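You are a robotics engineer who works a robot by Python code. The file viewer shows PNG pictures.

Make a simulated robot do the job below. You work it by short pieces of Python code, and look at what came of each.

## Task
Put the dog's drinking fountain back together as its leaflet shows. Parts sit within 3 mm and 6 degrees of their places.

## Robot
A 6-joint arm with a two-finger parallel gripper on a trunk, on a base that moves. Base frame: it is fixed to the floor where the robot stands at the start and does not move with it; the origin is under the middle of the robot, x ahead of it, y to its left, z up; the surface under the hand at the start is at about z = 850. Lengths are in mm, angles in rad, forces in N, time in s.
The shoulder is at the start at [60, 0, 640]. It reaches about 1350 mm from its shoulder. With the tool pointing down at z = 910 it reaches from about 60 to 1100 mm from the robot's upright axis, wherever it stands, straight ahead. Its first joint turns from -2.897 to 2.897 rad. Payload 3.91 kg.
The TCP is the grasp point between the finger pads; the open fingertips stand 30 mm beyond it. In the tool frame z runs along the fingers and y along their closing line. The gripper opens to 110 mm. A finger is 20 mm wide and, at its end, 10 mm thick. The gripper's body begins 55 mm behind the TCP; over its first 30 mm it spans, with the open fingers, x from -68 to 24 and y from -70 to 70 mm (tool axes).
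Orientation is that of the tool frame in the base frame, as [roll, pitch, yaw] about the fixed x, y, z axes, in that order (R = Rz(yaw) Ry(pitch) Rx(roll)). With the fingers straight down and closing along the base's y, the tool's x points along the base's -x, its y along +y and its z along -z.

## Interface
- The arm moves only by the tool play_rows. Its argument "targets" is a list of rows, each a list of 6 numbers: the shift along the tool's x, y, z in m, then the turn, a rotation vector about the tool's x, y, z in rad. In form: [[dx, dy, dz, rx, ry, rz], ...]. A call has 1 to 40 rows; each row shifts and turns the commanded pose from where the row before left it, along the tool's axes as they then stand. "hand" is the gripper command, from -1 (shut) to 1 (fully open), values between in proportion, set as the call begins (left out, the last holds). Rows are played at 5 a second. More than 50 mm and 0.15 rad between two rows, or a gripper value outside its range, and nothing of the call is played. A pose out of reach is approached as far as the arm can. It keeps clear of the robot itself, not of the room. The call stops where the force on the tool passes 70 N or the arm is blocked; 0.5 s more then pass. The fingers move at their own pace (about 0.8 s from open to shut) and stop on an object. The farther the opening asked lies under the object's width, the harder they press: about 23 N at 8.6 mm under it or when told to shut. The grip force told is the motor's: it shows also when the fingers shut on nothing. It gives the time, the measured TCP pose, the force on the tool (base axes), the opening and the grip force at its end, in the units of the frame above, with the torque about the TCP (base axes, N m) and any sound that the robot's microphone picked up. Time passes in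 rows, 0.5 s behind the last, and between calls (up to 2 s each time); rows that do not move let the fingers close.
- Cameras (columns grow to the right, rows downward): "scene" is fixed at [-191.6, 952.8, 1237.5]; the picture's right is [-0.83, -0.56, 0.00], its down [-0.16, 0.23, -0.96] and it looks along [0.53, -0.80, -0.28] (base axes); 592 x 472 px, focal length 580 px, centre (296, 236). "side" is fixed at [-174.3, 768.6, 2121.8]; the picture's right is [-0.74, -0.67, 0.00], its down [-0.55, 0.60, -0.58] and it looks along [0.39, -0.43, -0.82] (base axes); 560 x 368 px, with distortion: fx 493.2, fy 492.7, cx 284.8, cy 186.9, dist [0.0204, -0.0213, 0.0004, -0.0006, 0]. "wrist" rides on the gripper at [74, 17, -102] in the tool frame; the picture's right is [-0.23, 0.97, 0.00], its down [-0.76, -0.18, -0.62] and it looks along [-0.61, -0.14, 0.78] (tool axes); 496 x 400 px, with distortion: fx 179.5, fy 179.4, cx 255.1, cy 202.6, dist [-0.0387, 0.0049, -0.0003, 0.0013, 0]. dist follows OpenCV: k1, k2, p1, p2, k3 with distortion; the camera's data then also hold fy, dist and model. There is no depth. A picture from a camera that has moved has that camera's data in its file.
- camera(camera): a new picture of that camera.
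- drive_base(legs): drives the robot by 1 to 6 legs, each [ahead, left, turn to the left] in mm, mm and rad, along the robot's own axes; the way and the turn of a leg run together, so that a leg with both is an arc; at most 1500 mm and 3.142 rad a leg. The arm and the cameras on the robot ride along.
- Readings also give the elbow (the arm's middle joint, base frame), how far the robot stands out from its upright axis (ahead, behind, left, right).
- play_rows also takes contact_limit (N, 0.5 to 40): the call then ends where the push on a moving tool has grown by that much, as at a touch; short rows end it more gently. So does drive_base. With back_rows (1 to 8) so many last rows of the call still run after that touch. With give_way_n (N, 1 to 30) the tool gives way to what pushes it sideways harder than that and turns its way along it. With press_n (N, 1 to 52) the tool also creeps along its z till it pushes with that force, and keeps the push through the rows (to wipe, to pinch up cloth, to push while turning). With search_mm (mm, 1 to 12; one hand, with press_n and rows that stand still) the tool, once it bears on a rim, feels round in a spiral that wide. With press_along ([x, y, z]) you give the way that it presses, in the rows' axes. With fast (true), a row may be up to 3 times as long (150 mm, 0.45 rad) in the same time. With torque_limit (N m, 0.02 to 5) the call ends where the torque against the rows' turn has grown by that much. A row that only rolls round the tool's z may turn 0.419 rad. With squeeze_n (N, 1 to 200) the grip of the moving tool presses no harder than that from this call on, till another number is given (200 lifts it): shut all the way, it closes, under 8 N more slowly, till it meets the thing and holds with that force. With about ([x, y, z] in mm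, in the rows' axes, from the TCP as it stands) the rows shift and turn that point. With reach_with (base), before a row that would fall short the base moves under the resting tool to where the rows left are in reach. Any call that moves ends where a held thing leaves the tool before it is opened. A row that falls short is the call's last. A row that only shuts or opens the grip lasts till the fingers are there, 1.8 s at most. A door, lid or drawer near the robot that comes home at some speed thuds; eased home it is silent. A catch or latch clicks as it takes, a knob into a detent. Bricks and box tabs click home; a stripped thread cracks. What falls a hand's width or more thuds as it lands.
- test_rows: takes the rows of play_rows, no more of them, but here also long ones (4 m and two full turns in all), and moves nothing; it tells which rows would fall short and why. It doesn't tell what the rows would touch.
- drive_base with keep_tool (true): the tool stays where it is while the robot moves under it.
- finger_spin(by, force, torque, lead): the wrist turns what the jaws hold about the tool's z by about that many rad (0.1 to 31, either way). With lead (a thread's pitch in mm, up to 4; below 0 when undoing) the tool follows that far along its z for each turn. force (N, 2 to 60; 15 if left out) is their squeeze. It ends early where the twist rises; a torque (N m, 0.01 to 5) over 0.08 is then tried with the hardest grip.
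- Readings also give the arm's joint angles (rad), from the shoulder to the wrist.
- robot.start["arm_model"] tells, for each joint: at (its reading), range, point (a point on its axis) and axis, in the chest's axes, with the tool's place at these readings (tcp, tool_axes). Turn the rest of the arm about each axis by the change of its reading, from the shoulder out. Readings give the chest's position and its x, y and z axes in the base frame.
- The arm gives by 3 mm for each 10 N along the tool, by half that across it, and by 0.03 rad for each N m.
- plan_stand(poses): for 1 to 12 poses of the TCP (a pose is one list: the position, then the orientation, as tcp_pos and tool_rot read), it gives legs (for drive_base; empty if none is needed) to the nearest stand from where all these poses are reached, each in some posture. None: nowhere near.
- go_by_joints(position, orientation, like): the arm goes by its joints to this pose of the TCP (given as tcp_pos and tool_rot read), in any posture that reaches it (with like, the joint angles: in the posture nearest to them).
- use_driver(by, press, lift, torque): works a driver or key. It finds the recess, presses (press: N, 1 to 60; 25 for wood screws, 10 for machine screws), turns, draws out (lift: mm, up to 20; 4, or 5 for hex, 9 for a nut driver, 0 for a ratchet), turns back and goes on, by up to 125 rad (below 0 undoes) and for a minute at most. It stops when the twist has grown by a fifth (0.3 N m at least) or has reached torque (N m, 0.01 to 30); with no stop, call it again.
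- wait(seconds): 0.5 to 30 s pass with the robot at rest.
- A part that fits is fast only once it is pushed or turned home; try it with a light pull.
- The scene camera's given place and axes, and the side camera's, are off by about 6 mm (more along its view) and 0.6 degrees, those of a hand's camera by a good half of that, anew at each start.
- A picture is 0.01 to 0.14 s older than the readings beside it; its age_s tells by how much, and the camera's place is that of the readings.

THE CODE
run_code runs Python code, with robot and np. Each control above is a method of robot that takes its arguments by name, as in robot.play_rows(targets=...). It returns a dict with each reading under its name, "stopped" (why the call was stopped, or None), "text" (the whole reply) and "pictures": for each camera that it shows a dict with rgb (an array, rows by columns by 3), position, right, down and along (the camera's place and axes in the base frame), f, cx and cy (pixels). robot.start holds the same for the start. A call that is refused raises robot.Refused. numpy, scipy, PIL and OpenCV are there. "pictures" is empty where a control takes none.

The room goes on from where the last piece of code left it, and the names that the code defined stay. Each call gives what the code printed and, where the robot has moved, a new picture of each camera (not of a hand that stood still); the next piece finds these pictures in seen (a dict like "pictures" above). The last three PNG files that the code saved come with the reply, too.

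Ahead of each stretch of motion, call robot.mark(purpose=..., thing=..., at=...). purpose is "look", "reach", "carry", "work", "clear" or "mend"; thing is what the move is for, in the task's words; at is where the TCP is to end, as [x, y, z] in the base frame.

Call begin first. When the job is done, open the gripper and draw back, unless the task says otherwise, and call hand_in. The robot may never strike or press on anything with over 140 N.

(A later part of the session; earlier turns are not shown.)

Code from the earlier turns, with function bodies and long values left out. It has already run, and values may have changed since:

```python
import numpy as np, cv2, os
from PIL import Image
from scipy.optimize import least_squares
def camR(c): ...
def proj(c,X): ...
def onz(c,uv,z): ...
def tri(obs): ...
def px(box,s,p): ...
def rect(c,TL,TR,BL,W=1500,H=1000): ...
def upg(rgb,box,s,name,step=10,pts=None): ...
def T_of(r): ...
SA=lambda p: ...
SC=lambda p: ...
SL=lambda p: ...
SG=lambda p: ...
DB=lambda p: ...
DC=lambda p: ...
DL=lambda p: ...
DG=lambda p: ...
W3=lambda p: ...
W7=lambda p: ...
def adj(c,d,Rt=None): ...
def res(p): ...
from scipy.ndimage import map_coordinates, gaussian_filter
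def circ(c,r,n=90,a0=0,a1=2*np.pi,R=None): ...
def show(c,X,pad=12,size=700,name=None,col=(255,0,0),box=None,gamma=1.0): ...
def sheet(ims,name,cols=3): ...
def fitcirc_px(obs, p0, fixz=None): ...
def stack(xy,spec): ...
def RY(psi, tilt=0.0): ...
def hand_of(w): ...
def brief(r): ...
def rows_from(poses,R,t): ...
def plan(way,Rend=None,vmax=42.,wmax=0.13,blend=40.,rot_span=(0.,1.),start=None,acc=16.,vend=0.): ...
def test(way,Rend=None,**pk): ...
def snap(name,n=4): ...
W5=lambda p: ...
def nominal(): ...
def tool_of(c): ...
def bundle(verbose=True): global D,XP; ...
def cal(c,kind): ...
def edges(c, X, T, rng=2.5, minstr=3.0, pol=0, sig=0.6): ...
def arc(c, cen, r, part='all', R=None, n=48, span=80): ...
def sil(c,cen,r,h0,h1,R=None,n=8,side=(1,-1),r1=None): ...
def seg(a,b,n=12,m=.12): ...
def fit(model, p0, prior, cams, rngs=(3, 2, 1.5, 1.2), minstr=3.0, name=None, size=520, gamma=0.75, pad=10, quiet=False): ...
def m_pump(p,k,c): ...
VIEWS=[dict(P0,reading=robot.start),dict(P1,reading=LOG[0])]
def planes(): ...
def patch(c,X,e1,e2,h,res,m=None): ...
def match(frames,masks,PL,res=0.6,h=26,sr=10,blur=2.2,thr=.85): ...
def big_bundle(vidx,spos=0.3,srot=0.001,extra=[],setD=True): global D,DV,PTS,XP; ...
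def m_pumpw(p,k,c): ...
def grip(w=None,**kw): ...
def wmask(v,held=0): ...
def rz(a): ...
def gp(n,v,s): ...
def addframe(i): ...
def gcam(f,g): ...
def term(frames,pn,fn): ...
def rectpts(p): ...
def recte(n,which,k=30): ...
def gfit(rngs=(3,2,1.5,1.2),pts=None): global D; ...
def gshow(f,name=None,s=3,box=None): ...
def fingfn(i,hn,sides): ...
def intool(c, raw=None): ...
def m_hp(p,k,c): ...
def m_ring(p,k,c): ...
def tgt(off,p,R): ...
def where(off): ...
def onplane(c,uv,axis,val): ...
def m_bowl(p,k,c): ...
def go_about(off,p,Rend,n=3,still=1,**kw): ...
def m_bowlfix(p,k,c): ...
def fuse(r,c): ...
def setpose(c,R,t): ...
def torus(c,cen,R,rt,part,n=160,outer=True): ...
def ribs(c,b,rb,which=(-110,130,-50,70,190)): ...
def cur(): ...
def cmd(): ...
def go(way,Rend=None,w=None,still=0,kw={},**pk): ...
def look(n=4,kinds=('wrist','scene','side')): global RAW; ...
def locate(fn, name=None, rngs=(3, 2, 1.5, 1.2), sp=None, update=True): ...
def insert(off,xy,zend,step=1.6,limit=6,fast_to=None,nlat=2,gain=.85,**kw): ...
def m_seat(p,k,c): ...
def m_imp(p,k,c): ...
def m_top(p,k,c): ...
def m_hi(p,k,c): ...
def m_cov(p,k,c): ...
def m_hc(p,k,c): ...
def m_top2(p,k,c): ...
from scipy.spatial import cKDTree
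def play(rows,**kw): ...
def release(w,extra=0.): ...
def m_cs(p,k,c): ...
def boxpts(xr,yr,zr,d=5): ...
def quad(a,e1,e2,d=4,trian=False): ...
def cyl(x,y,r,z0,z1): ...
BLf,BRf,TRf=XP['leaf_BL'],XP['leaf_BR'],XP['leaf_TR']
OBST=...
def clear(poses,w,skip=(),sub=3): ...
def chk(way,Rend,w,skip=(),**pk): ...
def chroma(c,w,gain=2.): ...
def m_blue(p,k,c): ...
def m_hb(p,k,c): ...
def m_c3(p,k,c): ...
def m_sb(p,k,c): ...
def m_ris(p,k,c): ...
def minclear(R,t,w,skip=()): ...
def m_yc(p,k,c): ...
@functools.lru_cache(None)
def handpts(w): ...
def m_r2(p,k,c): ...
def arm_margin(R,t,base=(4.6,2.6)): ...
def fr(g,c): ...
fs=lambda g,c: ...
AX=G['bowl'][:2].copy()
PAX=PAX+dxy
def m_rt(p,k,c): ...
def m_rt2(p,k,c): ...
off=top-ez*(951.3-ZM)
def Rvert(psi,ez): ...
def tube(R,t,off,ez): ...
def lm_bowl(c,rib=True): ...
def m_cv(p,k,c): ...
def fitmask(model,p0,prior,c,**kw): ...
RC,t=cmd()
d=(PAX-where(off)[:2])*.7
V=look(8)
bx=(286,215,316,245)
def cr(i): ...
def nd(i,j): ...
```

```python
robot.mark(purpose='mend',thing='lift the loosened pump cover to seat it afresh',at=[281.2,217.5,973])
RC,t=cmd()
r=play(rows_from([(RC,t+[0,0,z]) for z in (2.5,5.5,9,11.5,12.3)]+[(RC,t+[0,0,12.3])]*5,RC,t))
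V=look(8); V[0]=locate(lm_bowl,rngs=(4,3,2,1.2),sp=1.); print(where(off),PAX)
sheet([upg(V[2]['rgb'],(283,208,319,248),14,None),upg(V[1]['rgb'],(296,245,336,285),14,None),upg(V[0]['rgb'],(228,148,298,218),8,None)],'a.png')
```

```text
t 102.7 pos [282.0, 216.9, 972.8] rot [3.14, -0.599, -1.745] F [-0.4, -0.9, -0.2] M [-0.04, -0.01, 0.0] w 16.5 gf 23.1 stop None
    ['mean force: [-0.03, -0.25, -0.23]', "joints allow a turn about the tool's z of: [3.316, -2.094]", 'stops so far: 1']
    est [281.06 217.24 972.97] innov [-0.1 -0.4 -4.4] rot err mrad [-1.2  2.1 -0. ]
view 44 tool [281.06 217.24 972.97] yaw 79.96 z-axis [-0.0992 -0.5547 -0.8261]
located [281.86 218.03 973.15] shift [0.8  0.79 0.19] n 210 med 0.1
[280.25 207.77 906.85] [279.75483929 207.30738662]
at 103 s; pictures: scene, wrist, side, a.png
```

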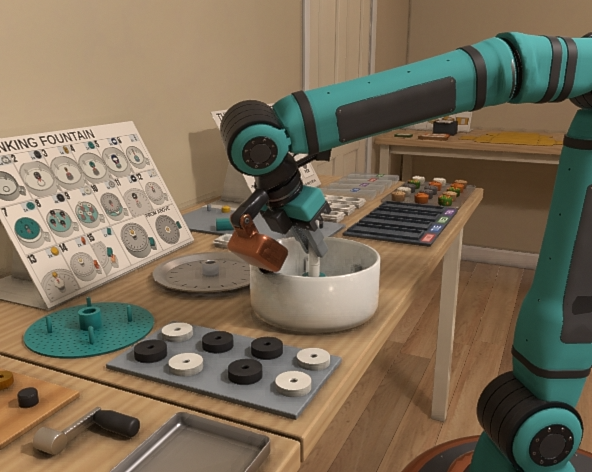

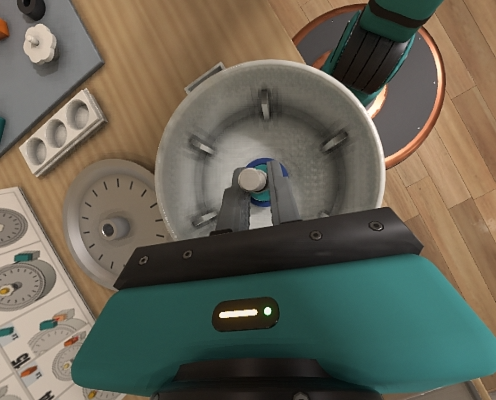

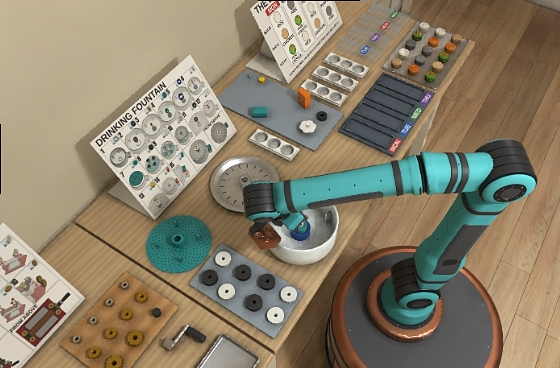

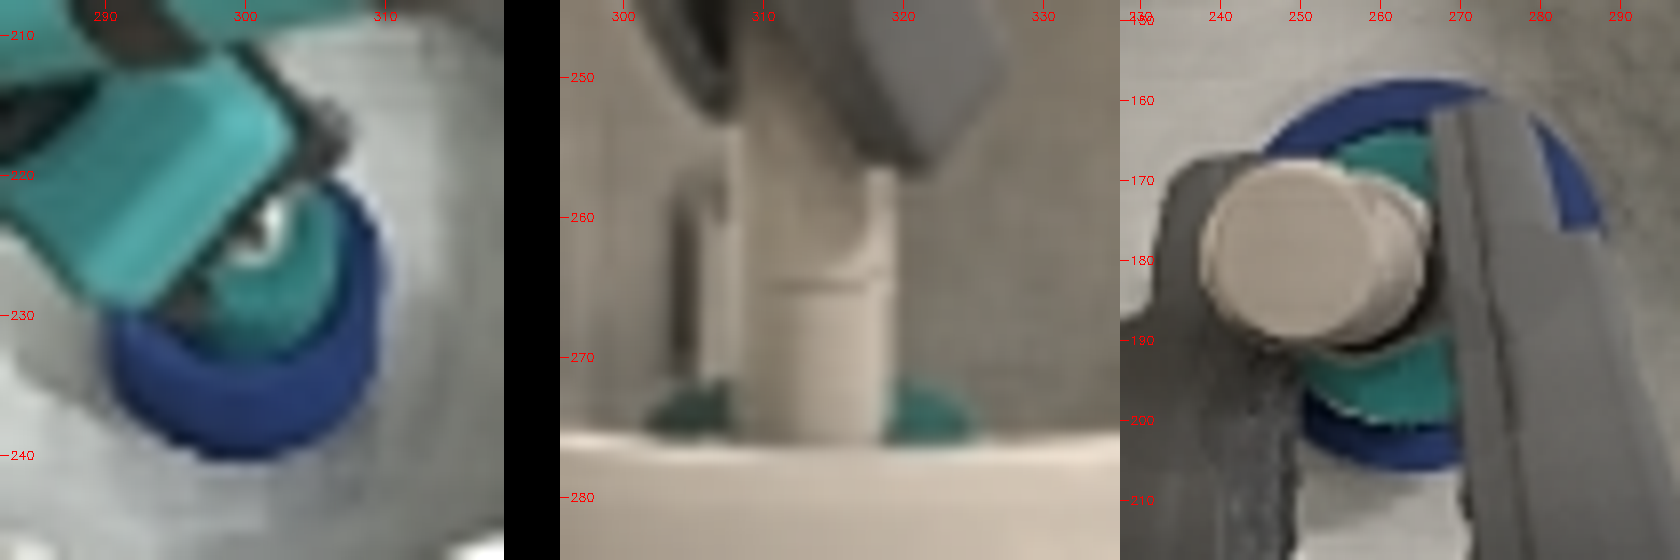

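```python
robot.mark(purpose='mend',thing='press pump cover and riser tube home',at=[281.3,217.5,965])
r=insert(off,PAX,893.3,step=1.2,limit=17,nlat=2,gain=.6)
V=look(8); V[0]=locate(lm_bowl,rngs=(4,3,2,1.2),sp=1.); print(where(off),PAX)
```

```text
lateral [-0.29 -0.28]
t 105.3 pos [279.6, 216.9, 964.8] rot [3.141, -0.604, -1.744] F [-1.3, -2.2, 15.5] M [-0.18, 0.05, 0.02] w 16.5 gf 22.5 stop None
    ["joints allow a turn about the tool's z of: [3.316, -2.094]", 'stops so far: 1']
    est [280.66 217.42 961.8 ] innov [-2.3 -0.8  5.5] rot err mrad [-0.9  5.4 -0.5]
    loaded: z 965.11
part at [278.99 206.97 898.84]
view 45 tool [280.66 217.42 965.11] yaw 79.99 z-axis [-0.0993 -0.5575 -0.8242]
located [280.87 217.66 965.02] shift [ 0.21  0.24 -0.1 ] n 207 med 0.11
[279.19 207.18 898.75] [279.75483929 207.30738662]
at 105 s; pictures: scene, wrist, side
```

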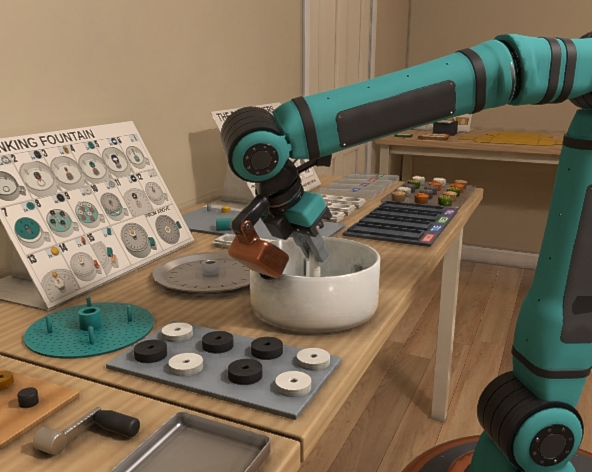

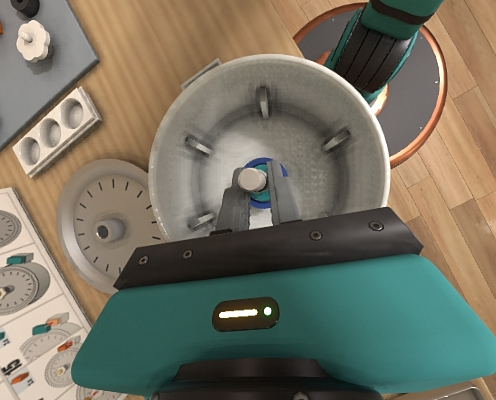

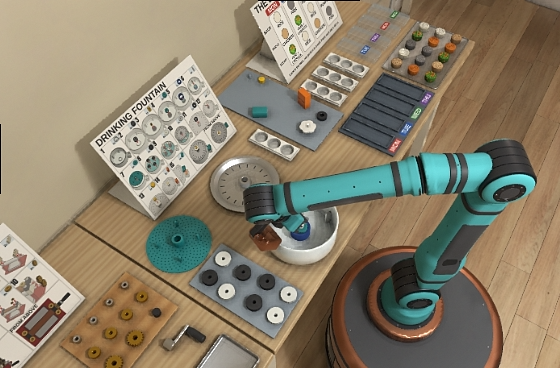

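```python
robot.mark(purpose='mend',thing='lift the tube to see which joint is loose',at=[281.2,217.5,995])
RC,t=cmd()
r=play(rows_from([(RC,t+[0.3,0.1,z]) for z in (3,7,12,18,24,30,34,35.5)]+[(RC,t+[0.3,0.1,35.5])]*6,RC,t))
V=look(8); V[0]=locate(lm_bowl,rngs=(4,3,2,1.2),sp=1.); print(where(off),PAX)
sheet([upg(V[2]['rgb'],(283,208,319,248),14,None),upg(V[1]['rgb'],(296,245,336,285),14,None),upg(V[0]['rgb'],(228,148,298,218),8,None)],'a.png')
```

```text
t 108.2 pos [280.8, 217.8, 994.0] rot [3.139, -0.598, -1.744] F [0.4, -0.1, 0.7] M [0.01, 0.02, 0.0] w 16.5 gf 22.6 stop None
    ['mean force: [0.23, 0.07, -0.13]', "joints allow a turn about the tool's z of: [3.316, -1.92]", 'stops so far: 1']
    est [280.35 217.48 994.34] innov [-1.1 -0.4 -6.2] rot err mrad [-0.8  2.  -1. ]
view 46 tool [280.35 217.48 994.34] yaw 80.02 z-axis [-0.0988 -0.5547 -0.8262]
located [281.89 217.94 994.67] shift [1.55 0.46 0.34] n 213 med 0.11
[280.27 207.71 928.37] [279.75483929 207.30738662]
at 108 s; pictures: scene, wrist, side, a.png
```

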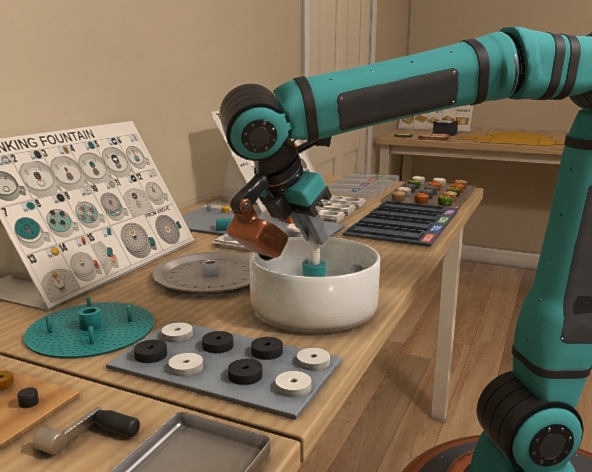

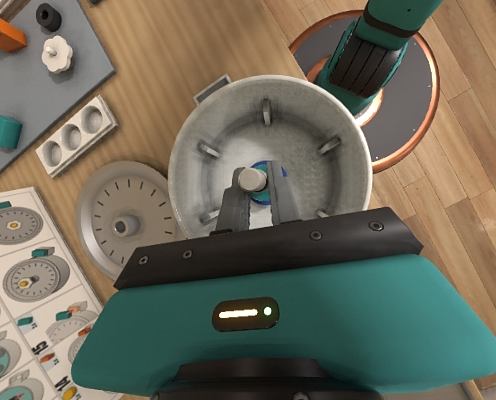

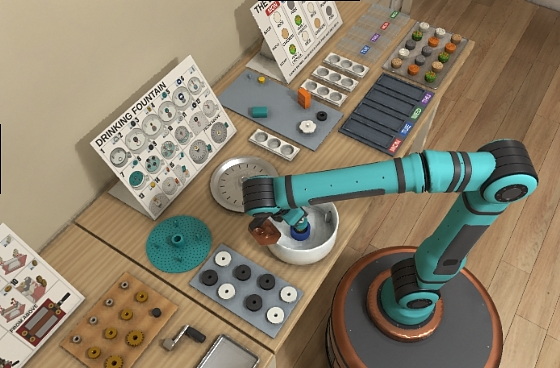

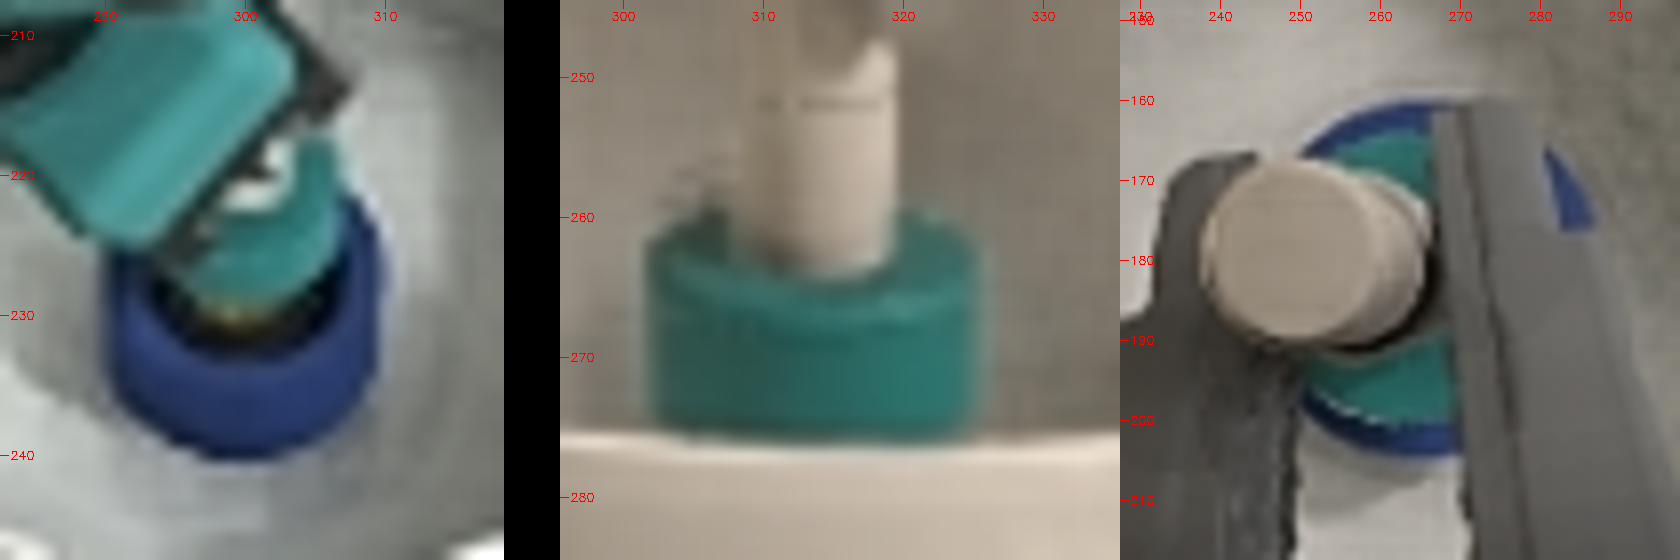

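```python
robot.mark(purpose='mend',thing='press pump cover and riser tube home',at=[281.3,217.5,965])
r=insert(off,PAX,893.5,step=1.3,limit=18,nlat=3,gain=.6,fast_to=906)
V=look(8); V[0]=locate(lm_bowl,rngs=(4,3,2,1.2),sp=1.); print(where(off),PAX)
```

```text
lateral [-0.31 -0.24]
t 111.5 pos [280.4, 216.9, 965.0] rot [3.141, -0.597, -1.744] F [2.1, 0.1, 16.1] M [-0.09, -0.08, 0.01] w 16.5 gf 22.5 stop None
    ["joints allow a turn about the tool's z of: [3.316, -2.094]", 'stops so far: 1']
    est [280.48 217.11 962.26] innov [-2.3 -1.2  5.1] rot err mrad [-0.4  0.3  0.3]
    loaded: z 964.88
part at [278.91 206.98 898.56]
view 47 tool [280.48 217.11 964.88] yaw 79.98 z-axis [-0.0982 -0.5535 -0.827 ]
located [281.05 217.08 965.01] shift [ 0.57 -0.03  0.13] n 210 med 0.14
[279.48 206.92 898.69] [279.75483929 207.30738662]
at 112 s; pictures: scene, wrist, side
```

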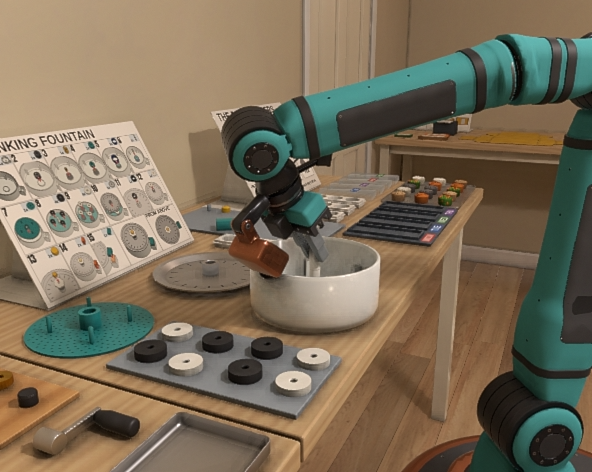

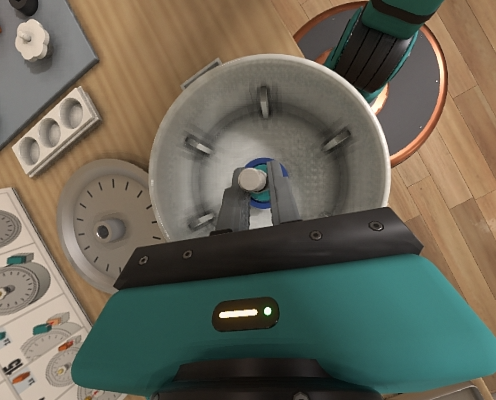

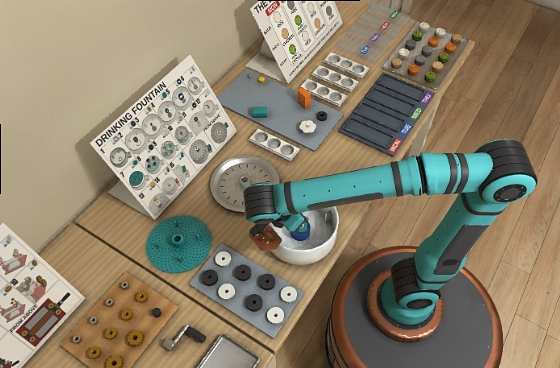

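```python
RC,t=cmd()
r=play(rows_from([(RC,t+[0,0,-z]) for z in (1,2,3,3.5,3.5,3.5)],RC,t))
V=look(4); V[0]=locate(lm_bowl,rngs=(4,3,2,1.2),sp=1.); print(where(off),PAX)
c=cal(VIEWS[36]['wrist'],'wrist')
Image.fromarray(rect(cal(VIEWS[4]['scene'],'scene'),BLf+(TRf-BRf),TRf,BLf,1800,1280)[100:520,600:1800]).save('a.png')
```

```text
t 112.8 pos [280.8, 217.2, 965.0] rot [3.137, -0.603, -1.741] F [-3.1, -1.2, 25.7] M [-0.12, 0.1, -0.06] w 16.5 gf 22.7 stop None
    ['mean force: [-3.18, -1.01, 25.61]', "joints allow a turn about the tool's z of: [3.316, -2.094]", 'stops so far: 1']
    est [280.67 217.06 964.68] innov [-0.5 -0.   3.2] rot err mrad [-1.5  5.5 -2.8]
    loaded: z 964.71
view 48 tool [280.67 217.06 964.71] yaw 80.08 z-axis [-0.1    -0.5576 -0.824 ]
located [281.4  217.43 964.93] shift [0.73 0.37 0.23] n 211 med 0.12
[279.63 206.96 898.67] [279.75483929 207.30738662]
at 113 s; pictures: scene, wrist, side, a.png
```

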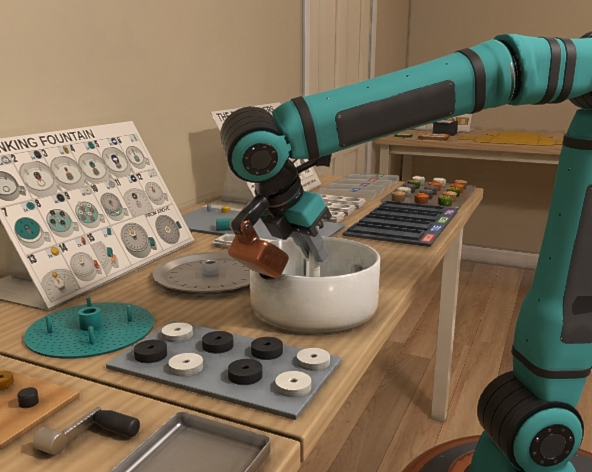

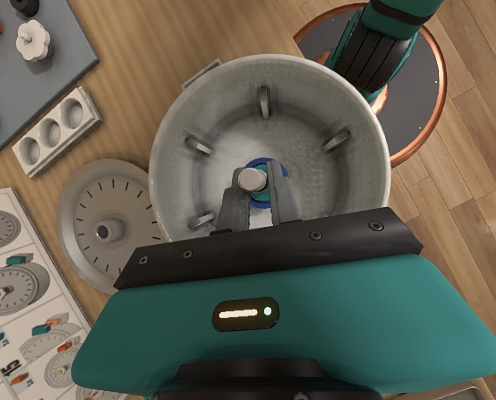

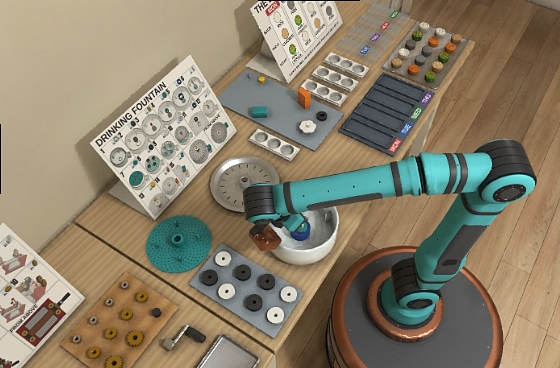

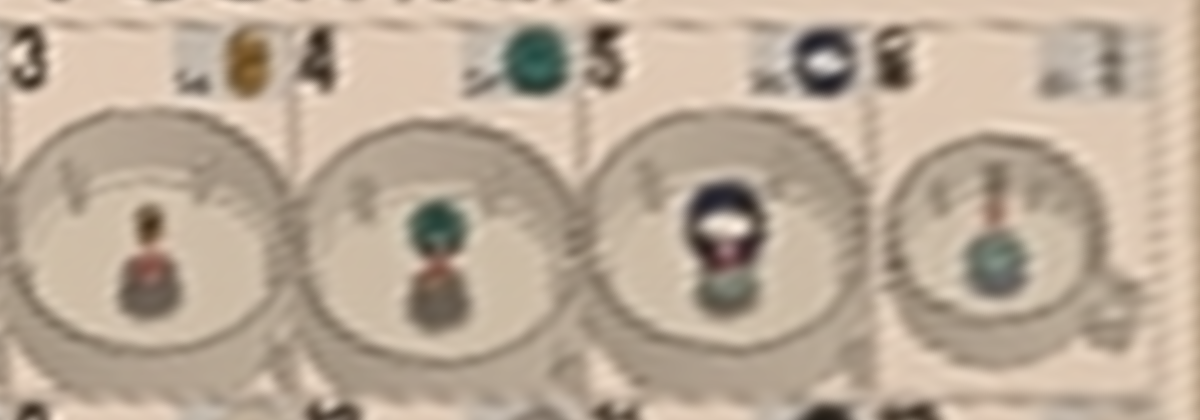

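```python
RC,t=cmd()
r=play(rows_from([(RC,t+[0,0,z]) for z in (3,6,8.2)],RC,t))
robot.mark(purpose='clear',thing='white riser tube',at=[281.4,217.4,965])
r=release(32)
V=look(8); V[0]=locate(lm_bowl,rngs=(4,3,2,1.2),sp=1.)
rt=fit(lambda p,k,c:[arc(c,[p[0],p[1],993.9],p[2],n=40)],[*PAX,6.35],[2,2,.3],[V[0]],name='a.png',size=700,pad=30)
del OBST['riser']; OBST['tube']=np.vstack([cyl(*PAX,8.5,898,963),cyl(*PAX,6.5,963,995)]); OBST['sleeve']=np.vstack([cyl(*PAX,28.5,861,893),circ([*PAX,893],25,40),circ([*PAX,893],22.5,40)]); TR={k:cKDTree(v) for k,v in OBST.items()}
RP=RY(80,13); u=np.array([np.cos(np.radians(80)),np.sin(np.radians(80)),0])
tipat=lambda rr,z:tgt([10,0,30],np.r_[PAX,z]+u*rr,RP)
t=cur()[1]
way=[t+u*30+[0,0,4],tipat(16,935)]
chk(way,RP,32,blend=15,vmax=18,acc=8,rot_span=(.3,1)); print(minclear(RP,tipat(11,900.5),0))
```

```text
t 113.6 pos [281.4, 217.4, 965.2] rot [3.136, -0.601, -1.74] F [-1.1, -0.9, 3.7] M [-0.08, 0.04, 0.03] w 16.5 gf 22.9 stop None
    ["joints allow a turn about the tool's z of: [3.316, -2.094]", 'stops so far: 1']
    est [280.34 216.9  964.57] innov [-1.5 -0.7 -8.6] rot err mrad [-3.   3.9 -3.6]
    loaded: z 964.49
t 114.9 pos [280.0, 216.4, 966.1] rot [3.137, -0.599, -1.741] F [-0.5, 0.8, 0.3] M [0.01, -0.02, 0.04] w 31.9 gf 0.0 stop None
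    ["joints allow a turn about the tool's z of: [3.316, -2.094]", 'stops so far: 1']
    est [279.99 216.06 965.41] innov [-0.5 -1.1 -0.4] rot err mrad [-1.8  2.5 -3.4]
view 49 tool [279.99 216.06 965.41] yaw 80.1 z-axis [-0.0999 -0.5552 -0.8257]
located [281.1  217.13 965.89] shift [1.11 1.07 0.49] n 208 med 0.13
fit [279.85, 207.29, 6.5] sd [0.09, 0.07, 0.06] n 40 med 0.31
6 rows; every row is in reach {'tube': (7, 'fing', [282, 220, 966]), 'sleeve': (39, 'fing', [285, 239, 962]), 'bowl': (5, 'housing', [282, 220, 966])}
{'bowl': (10, 'housing'), 'tube': (3, 'fing'), 'sleeve': (4, 'fing')}
at 115 s; pictures: scene, wrist, side, a.png
```

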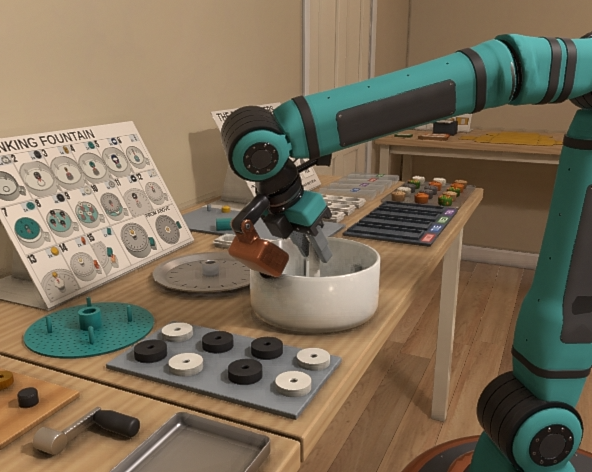

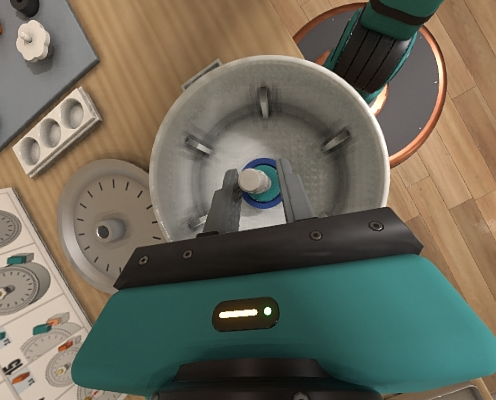

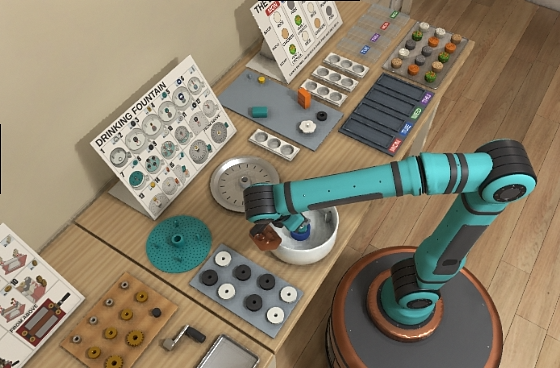

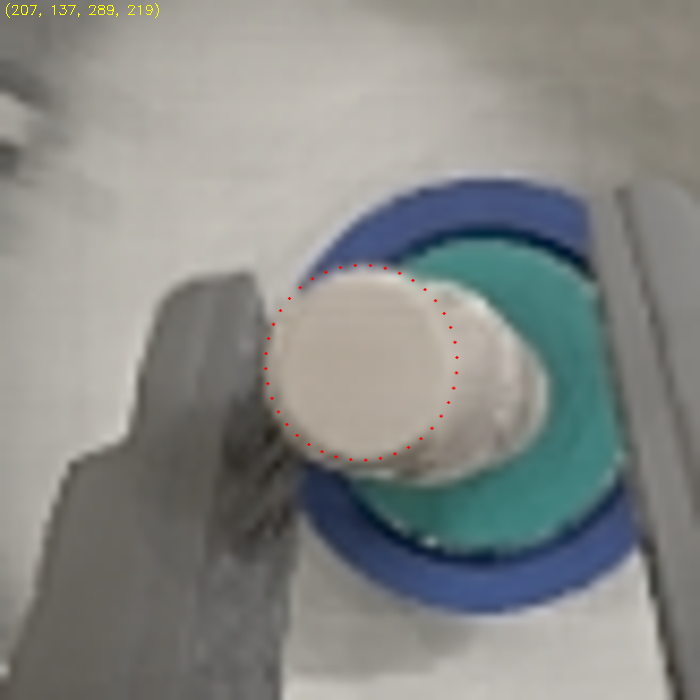

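```python
robot.mark(purpose='mend',thing='press the pump cover home with the fingertips',at=[float(x) for x in tipat(11.5,900)])
r=go(way,RP,blend=15,vmax=18,acc=8,rot_span=(.3,1))
V=look(2); V[0]=locate(lm_bowl,rngs=(4,3,2,1.2),sp=1.); print(where([10,0,30])-np.r_[PAX,0])
r=go([tipat(12,907)],RP,w=0,vmax=8,acc=5,still=1)
V=look(4); V[0]=locate(lm_bowl,rngs=(4,3,2,1.2),sp=1.); q=where([10,0,30])-np.r_[PAX,0]; print(q,q@u, minclear(*cur(),0))
sheet([upg(V[1]['rgb'],(250,190,370,290),6,None),upg(V[0]['rgb'],(215,95,315,205),6,None)],'a.png',2)
```

```text
t 116.7 pos [285.5, 236.8, 962.6] rot [3.141, -0.226, -1.743] F [-0.2, -0.1, 0.3] M [0.02, 0.0, 0.01] w 31.9 gf 0.1 stop None
    ["joints allow a turn about the tool's z of: [3.665, -2.269]", 'stops so far: 1']
    est [285.41 238.3  962.3 ] innov [ 0.  -1.7  0.5] rot err mrad [-1.3 -2.3 -1.4]
view 50 tool [285.41 238.3  962.3 ] yaw 80.06 z-axis [-0.0399 -0.2191 -0.9749]
located [285.78 238.6  962.64] shift [0.37 0.3  0.34] n 229 med 0.14
[  3.14516071  15.12261338 935.62      ]
t 118.0 pos [285.0, 235.8, 933.9] rot [3.14, -0.224, -1.743] F [-1.2, -0.7, -0.3] M [-0.02, 0.02, 0.01] w 0.0 gf 18.7 stop None
    ["joints allow a turn about the tool's z of: [3.665, -2.269]", 'stops so far: 1']
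    est [284.45 235.35 933.81] innov [-0.5 -0.  -0.4] rot err mrad [-1.8 -3.2 -2.2]
view 51 tool [284.45 235.35 933.81] yaw 80.1 z-axis [-0.0403 -0.2181 -0.9751]
located [284.78 235.67 934.07] shift [0.32 0.32 0.26] n 180 med 0.12
[  2.16516071  12.18261338 907.05      ] 12.373508316262605 {'bowl': (17, 'housing'), 'tube': (4, 'fing'), 'sleeve': (10, 'fing')}
at 118 s; pictures: scene, wrist, side, a.png
```

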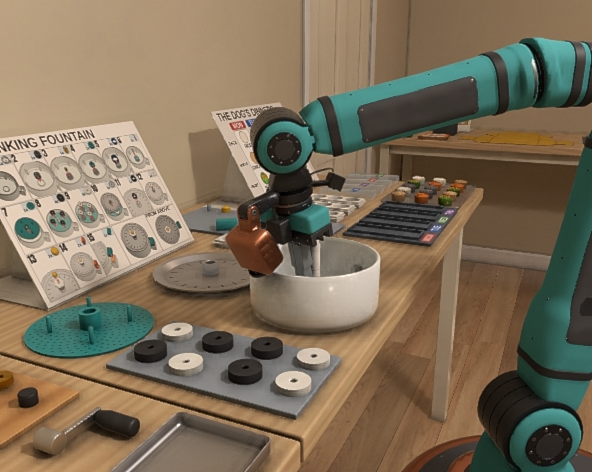

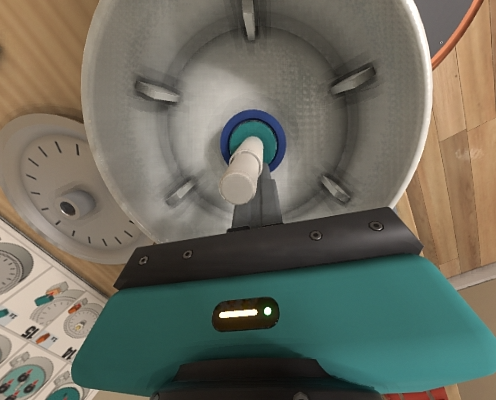

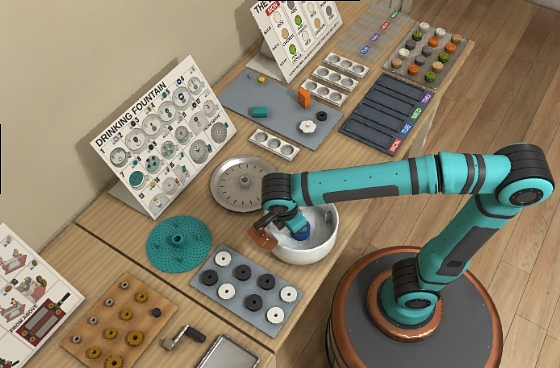

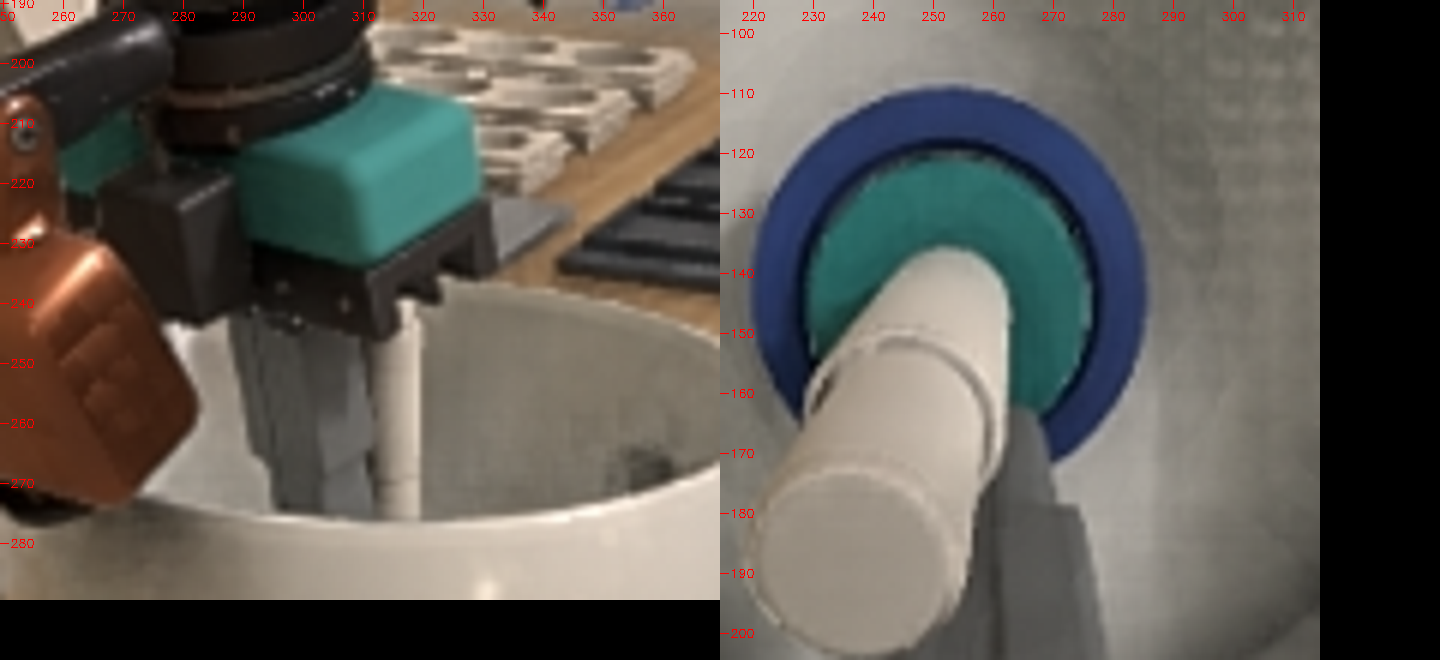

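```python
RC,t=cmd()
r=play(rows_from([(RC,t-u*.8+[0,0,-z]) for z in (2,4,5.5,7,8,9,10,11,11.5,11.5)],RC,t),contact_limit=17)
V=look(4); V[0]=locate(lm_bowl,rngs=(4,3,2,1.2),sp=1.); q=where([10,0,30])-np.r_[PAX,0]; print(q,q@u)
show(V[0],[circ([*PAX,896.8],19.9,40),circ([*PAX,993.9],6.4,30)],pad=16,size=800,name='a.png');
```

```text
t 120.3 pos [282.7, 234.0, 927.7] rot [3.14, -0.226, -1.743] F [0.7, 0.6, 1.2] M [0.0, 0.02, 0.03] w 0.0 gf 18.2 stop stopped in row 9: the force on the tool changed by as much as was asked; the commanded pose now lies on the row's line, as far along as the tool got
    ["joints allow a turn about the tool's z of: [3.665, -2.269]", 'heard: snap', 'stops so far: 1', "stopped in row 9: the force on the tool changed by as much as was asked; the commanded pose now lies on the row's line, as far along as the tool got"]
    est [283.23 234.23 928.18] innov [-1.7 -0.8  5.6] rot err mrad [-2.7 -1.1 -0.8]
view 52 tool [283.23 234.23 928.18] yaw 80.01 z-axis [-0.0415 -0.22   -0.9746]
located [284.96 234.72 929.28] shift [1.73 0.49 1.1 ] n 177 med 0.13
[  2.27516071  11.19261338 902.29      ] 11.417649940323866
at 120 s; pictures: scene, wrist, side, a.png
```

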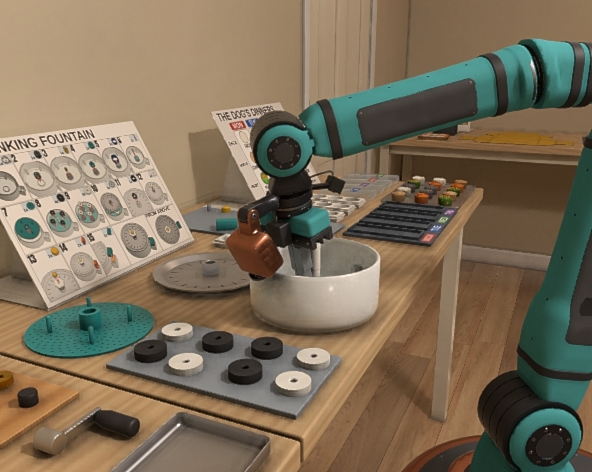

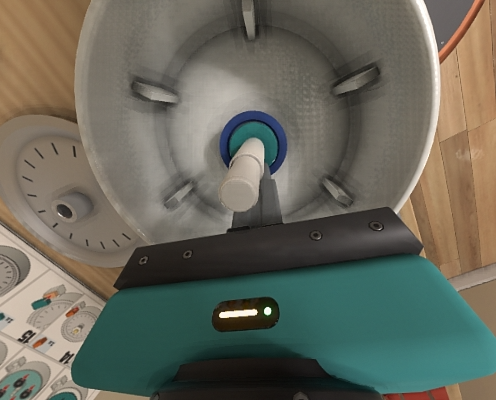

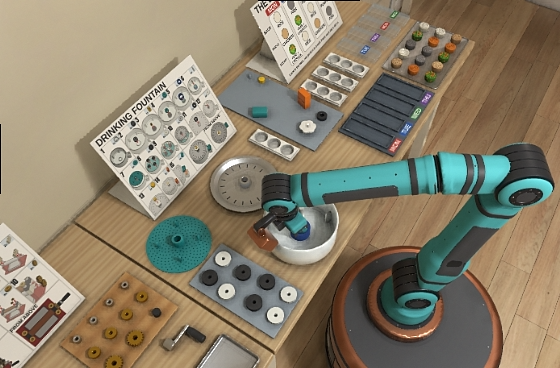

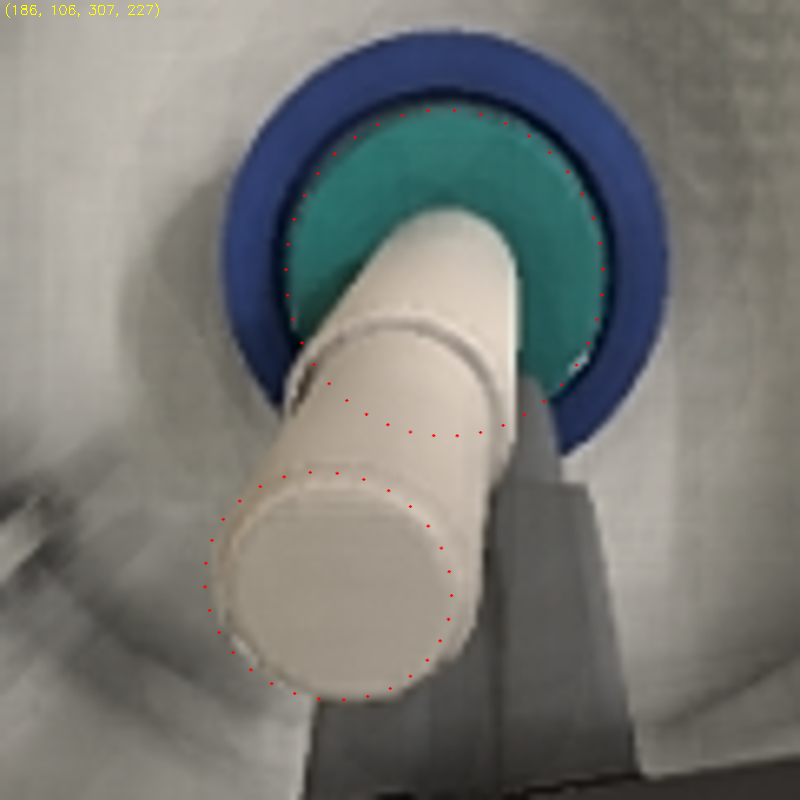

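```python
def relocate(i,fn=lm_bowl,sp=1.):
    v=VIEWS[i]; raw=v['wrist']; m=wmask(v); p=np.zeros(6); pr=np.array([sp]*3+[.001]*3)
    raw[('_f',.6)]=np.stack([gaussian_filter(raw['rgb'][...,k].astype(float),.6) for k in range(3)],-1)
    cm=lambda p:cal(adj(raw,p),'wrist')
    for rg in (6,4,3,2,1.2):
        c=cm(p); L=fn(c); X=np.vstack([e[0] for e in L]); T=np.vstack([e[1] for e in L])
        uv,nn,ok,st=edges(c,X,T,rg,4.); ok&=m[np.clip(uv[:,1],0,399).astype(int),np.clip(uv[:,0],0,495).astype(int)]>0
        ok&=((X-c['position'])@camR(c)[2])>0.45*np.linalg.norm(X-c['position'],axis=1)
        p=least_squares(lambda q:np.r_[(((proj(cm(q),X)-uv)*nn).sum(1)*np.minimum(1,np.sqrt(st/12)))[ok]/.35,q/pr],p,loss='cauchy',x_scale=pr).x
    return cm(p),tool_of(adj(raw,p))
print('bowl',AX)
for i in (11,14,15,16,17,18,21,22,23,24,27,28):
    c,(R,t)=relocate(i)
    p=fit(lambda p,k,c:[arc(c,[p[0],p[1],861.],20.,'near',span=55,n=50)],AX,[2,2],[c],quiet=True)
    print(i,'tool',np.round(t,2),'pump foot rel. bowl',np.round(p-AX,2))
for i in (49,50,51,52):
    c,(R,t)=relocate(i)
    p=fit(lambda p,k,c:[arc(c,[p[0],p[1],993.9],6.4,'far',span=100,n=50)],PAX,[2,2],[c],quiet=True)
    print(i,'tube top rel. bowl',np.round(p-AX,2))
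sheet([upg(VIEWS[i]['wrist']['rgb'],(236,135,278,195),9,None) for i in (15,16,17,18)],'a.png',4)
```

```text
bowl [279.465761   207.50744863]
11 tool [277.69 206.87 897.16] pump foot rel. bowl [-1.26 -0.38]
14 tool [277.63 206.89 943.97] pump foot rel. bowl [-1.34 -0.69]
15 tool [279.44 207.23 935.4 ] pump foot rel. bowl [-1.45 -0.52]
16 tool [279.63 207.42 916.69] pump foot rel. bowl [-1.4 -0.6]
17 tool [278.89 207.03 916.43] pump foot rel. bowl [-1.45 -0.43]
18 tool [278.9  207.67 915.26] pump foot rel. bowl [-1.46 -0.47]
21 tool [280.18 205.91 943.9 ] pump foot rel. bowl [-1.42 -0.48]
22 tool [279.38 207.37 922.74] pump foot rel. bowl [-1.5  -0.53]
23 tool [279.5  207.49 914.97] pump foot rel. bowl [-1.37 -0.58]
24 tool [280.1  207.96 914.25] pump foot rel. bowl [-1.54 -0.53]
27 tool [277.41 204.69 965.85] pump foot rel. bowl [-1.49 -0.38]
28 tool [277.56 206.4  951.47] pump foot rel. bowl [-1.38 -0.32]
49 tube top rel. bowl [ 0.51 -0.25]
50 tube top rel. bowl [ 0.79 -0.07]
51 tube top rel. bowl [0.31 0.1 ]
52 tube top rel. bowl [-0.03  0.1 ]
at 120 s; pictures: a.png
```

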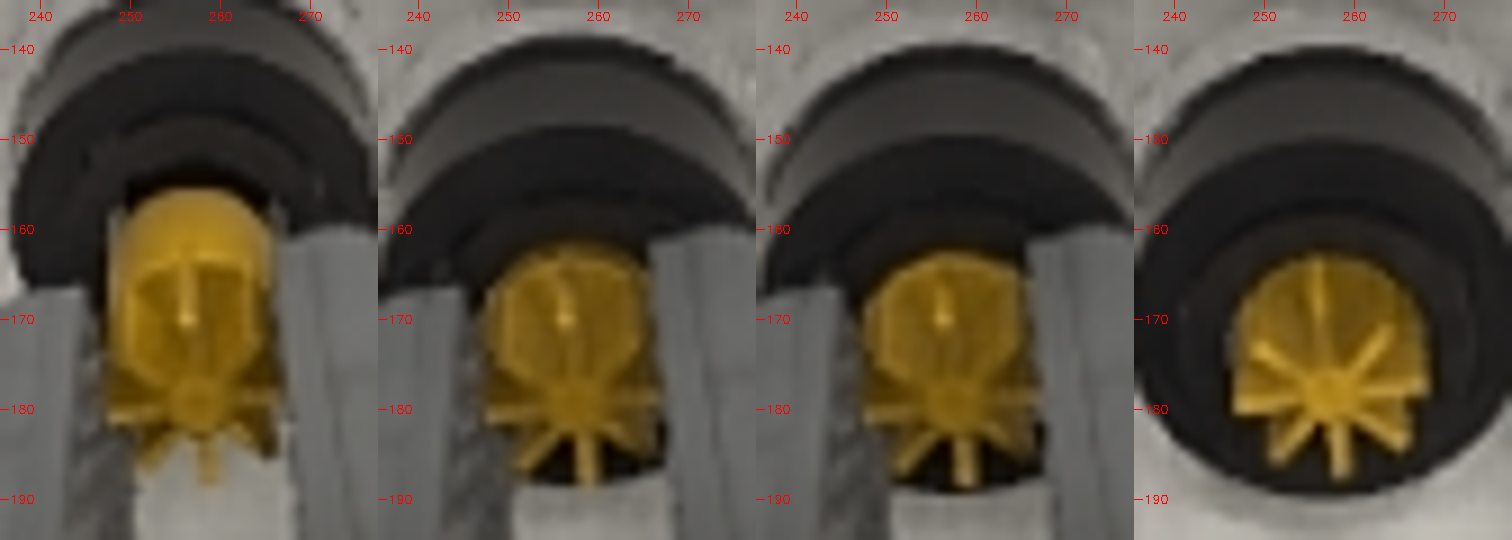

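```python
PAX=AX.copy()
VT=[cal(VIEWS[4]['scene'],'scene'),cal(VIEWS[4]['side'],'side'),cal(VIEWS[0]['wrist'],'wrist')]
def m_tray(p,k,c):
    x,y,z,r,zh,rh,ri=p
    if k==2: return [arc(c,[x,y,z],r,(-70,60),n=160)]
    return [arc(c,[x,y,z],r,'far',span=88,n=100),arc(c,[x,y,z-2.5],r,'near',span=80,n=100),arc(c,[x,y,zh],ri,n=20),sil(c,[x,y,0],rh,z+3,zh-2,n=6),arc(c,[x,y,zh],rh,'near',n=16)]
ptr=fit(m_tray,[518.5,464,855,95,879.5,16,10],[3,3,2,3,2,1,1],VT,name='a.png')
tops=[SC(p) for p in [(192,384),(353,309),(516,345),(363,426)]]; feet=[SC(p) for p in [(199,448),(518,404),(368,493)]]
for z in (878,880,882):
    Q=onz(VT[0],tops,z)-np.r_[ptr[:2],0]; print(z,np.round(np.hypot(Q[:,0],Q[:,1]),1),np.round(np.degrees(np.arctan2(Q[:,1],Q[:,0])),1))
Q=onz(VT[0],feet,ptr[2])-np.r_[ptr[:2],0]; print('feet',np.round(np.hypot(Q[:,0],Q[:,1]),1),np.round(np.degrees(np.arctan2(Q[:,1],Q[:,0])),1))
TLf=BLf+(TRf-BRf)
def lrect(c,W=1660,H=1200): return rect(c,TLf,TRf,BLf,W,H)
Image.fromarray(np.vstack([lrect(cal(VIEWS[0]['wrist'],'wrist'))[470:830,:],lrect(VT[0])[470:830,:],lrect(cal(VIEWS[36]['wrist'],'wrist'))[830:,:]])).save('b.png')
Image.fromarray(np.hstack([lrect(cal(VIEWS[i]['wrist'],'wrist'),3320,2400)[1650:2400,2500:3320] for i in (3,25)])).save('c.png')
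```

```text
fit [520.01, 465.08, 852.32, 94.28, 878.76, 15.59, 9.18] sd [0.11, 0.07, 0.09, 0.08, 0.17, 0.17, 0.18] n 311 med 0.14
878 [58.  59.  58.3 56.1] [  50.8  -35.7 -126.2  145.1]
880 [57.5 53.9 58.3 60.6] [  55.6  -35.7 -130.9  145.1]
882 [57.4 48.8 58.7 65.1] [  60.4  -35.8 -135.6  145.1]
feet [58.4 57.2 57.4] [  51.7 -124.1  144.3]
at 120 s; pictures: a.png, b.png, c.png
```

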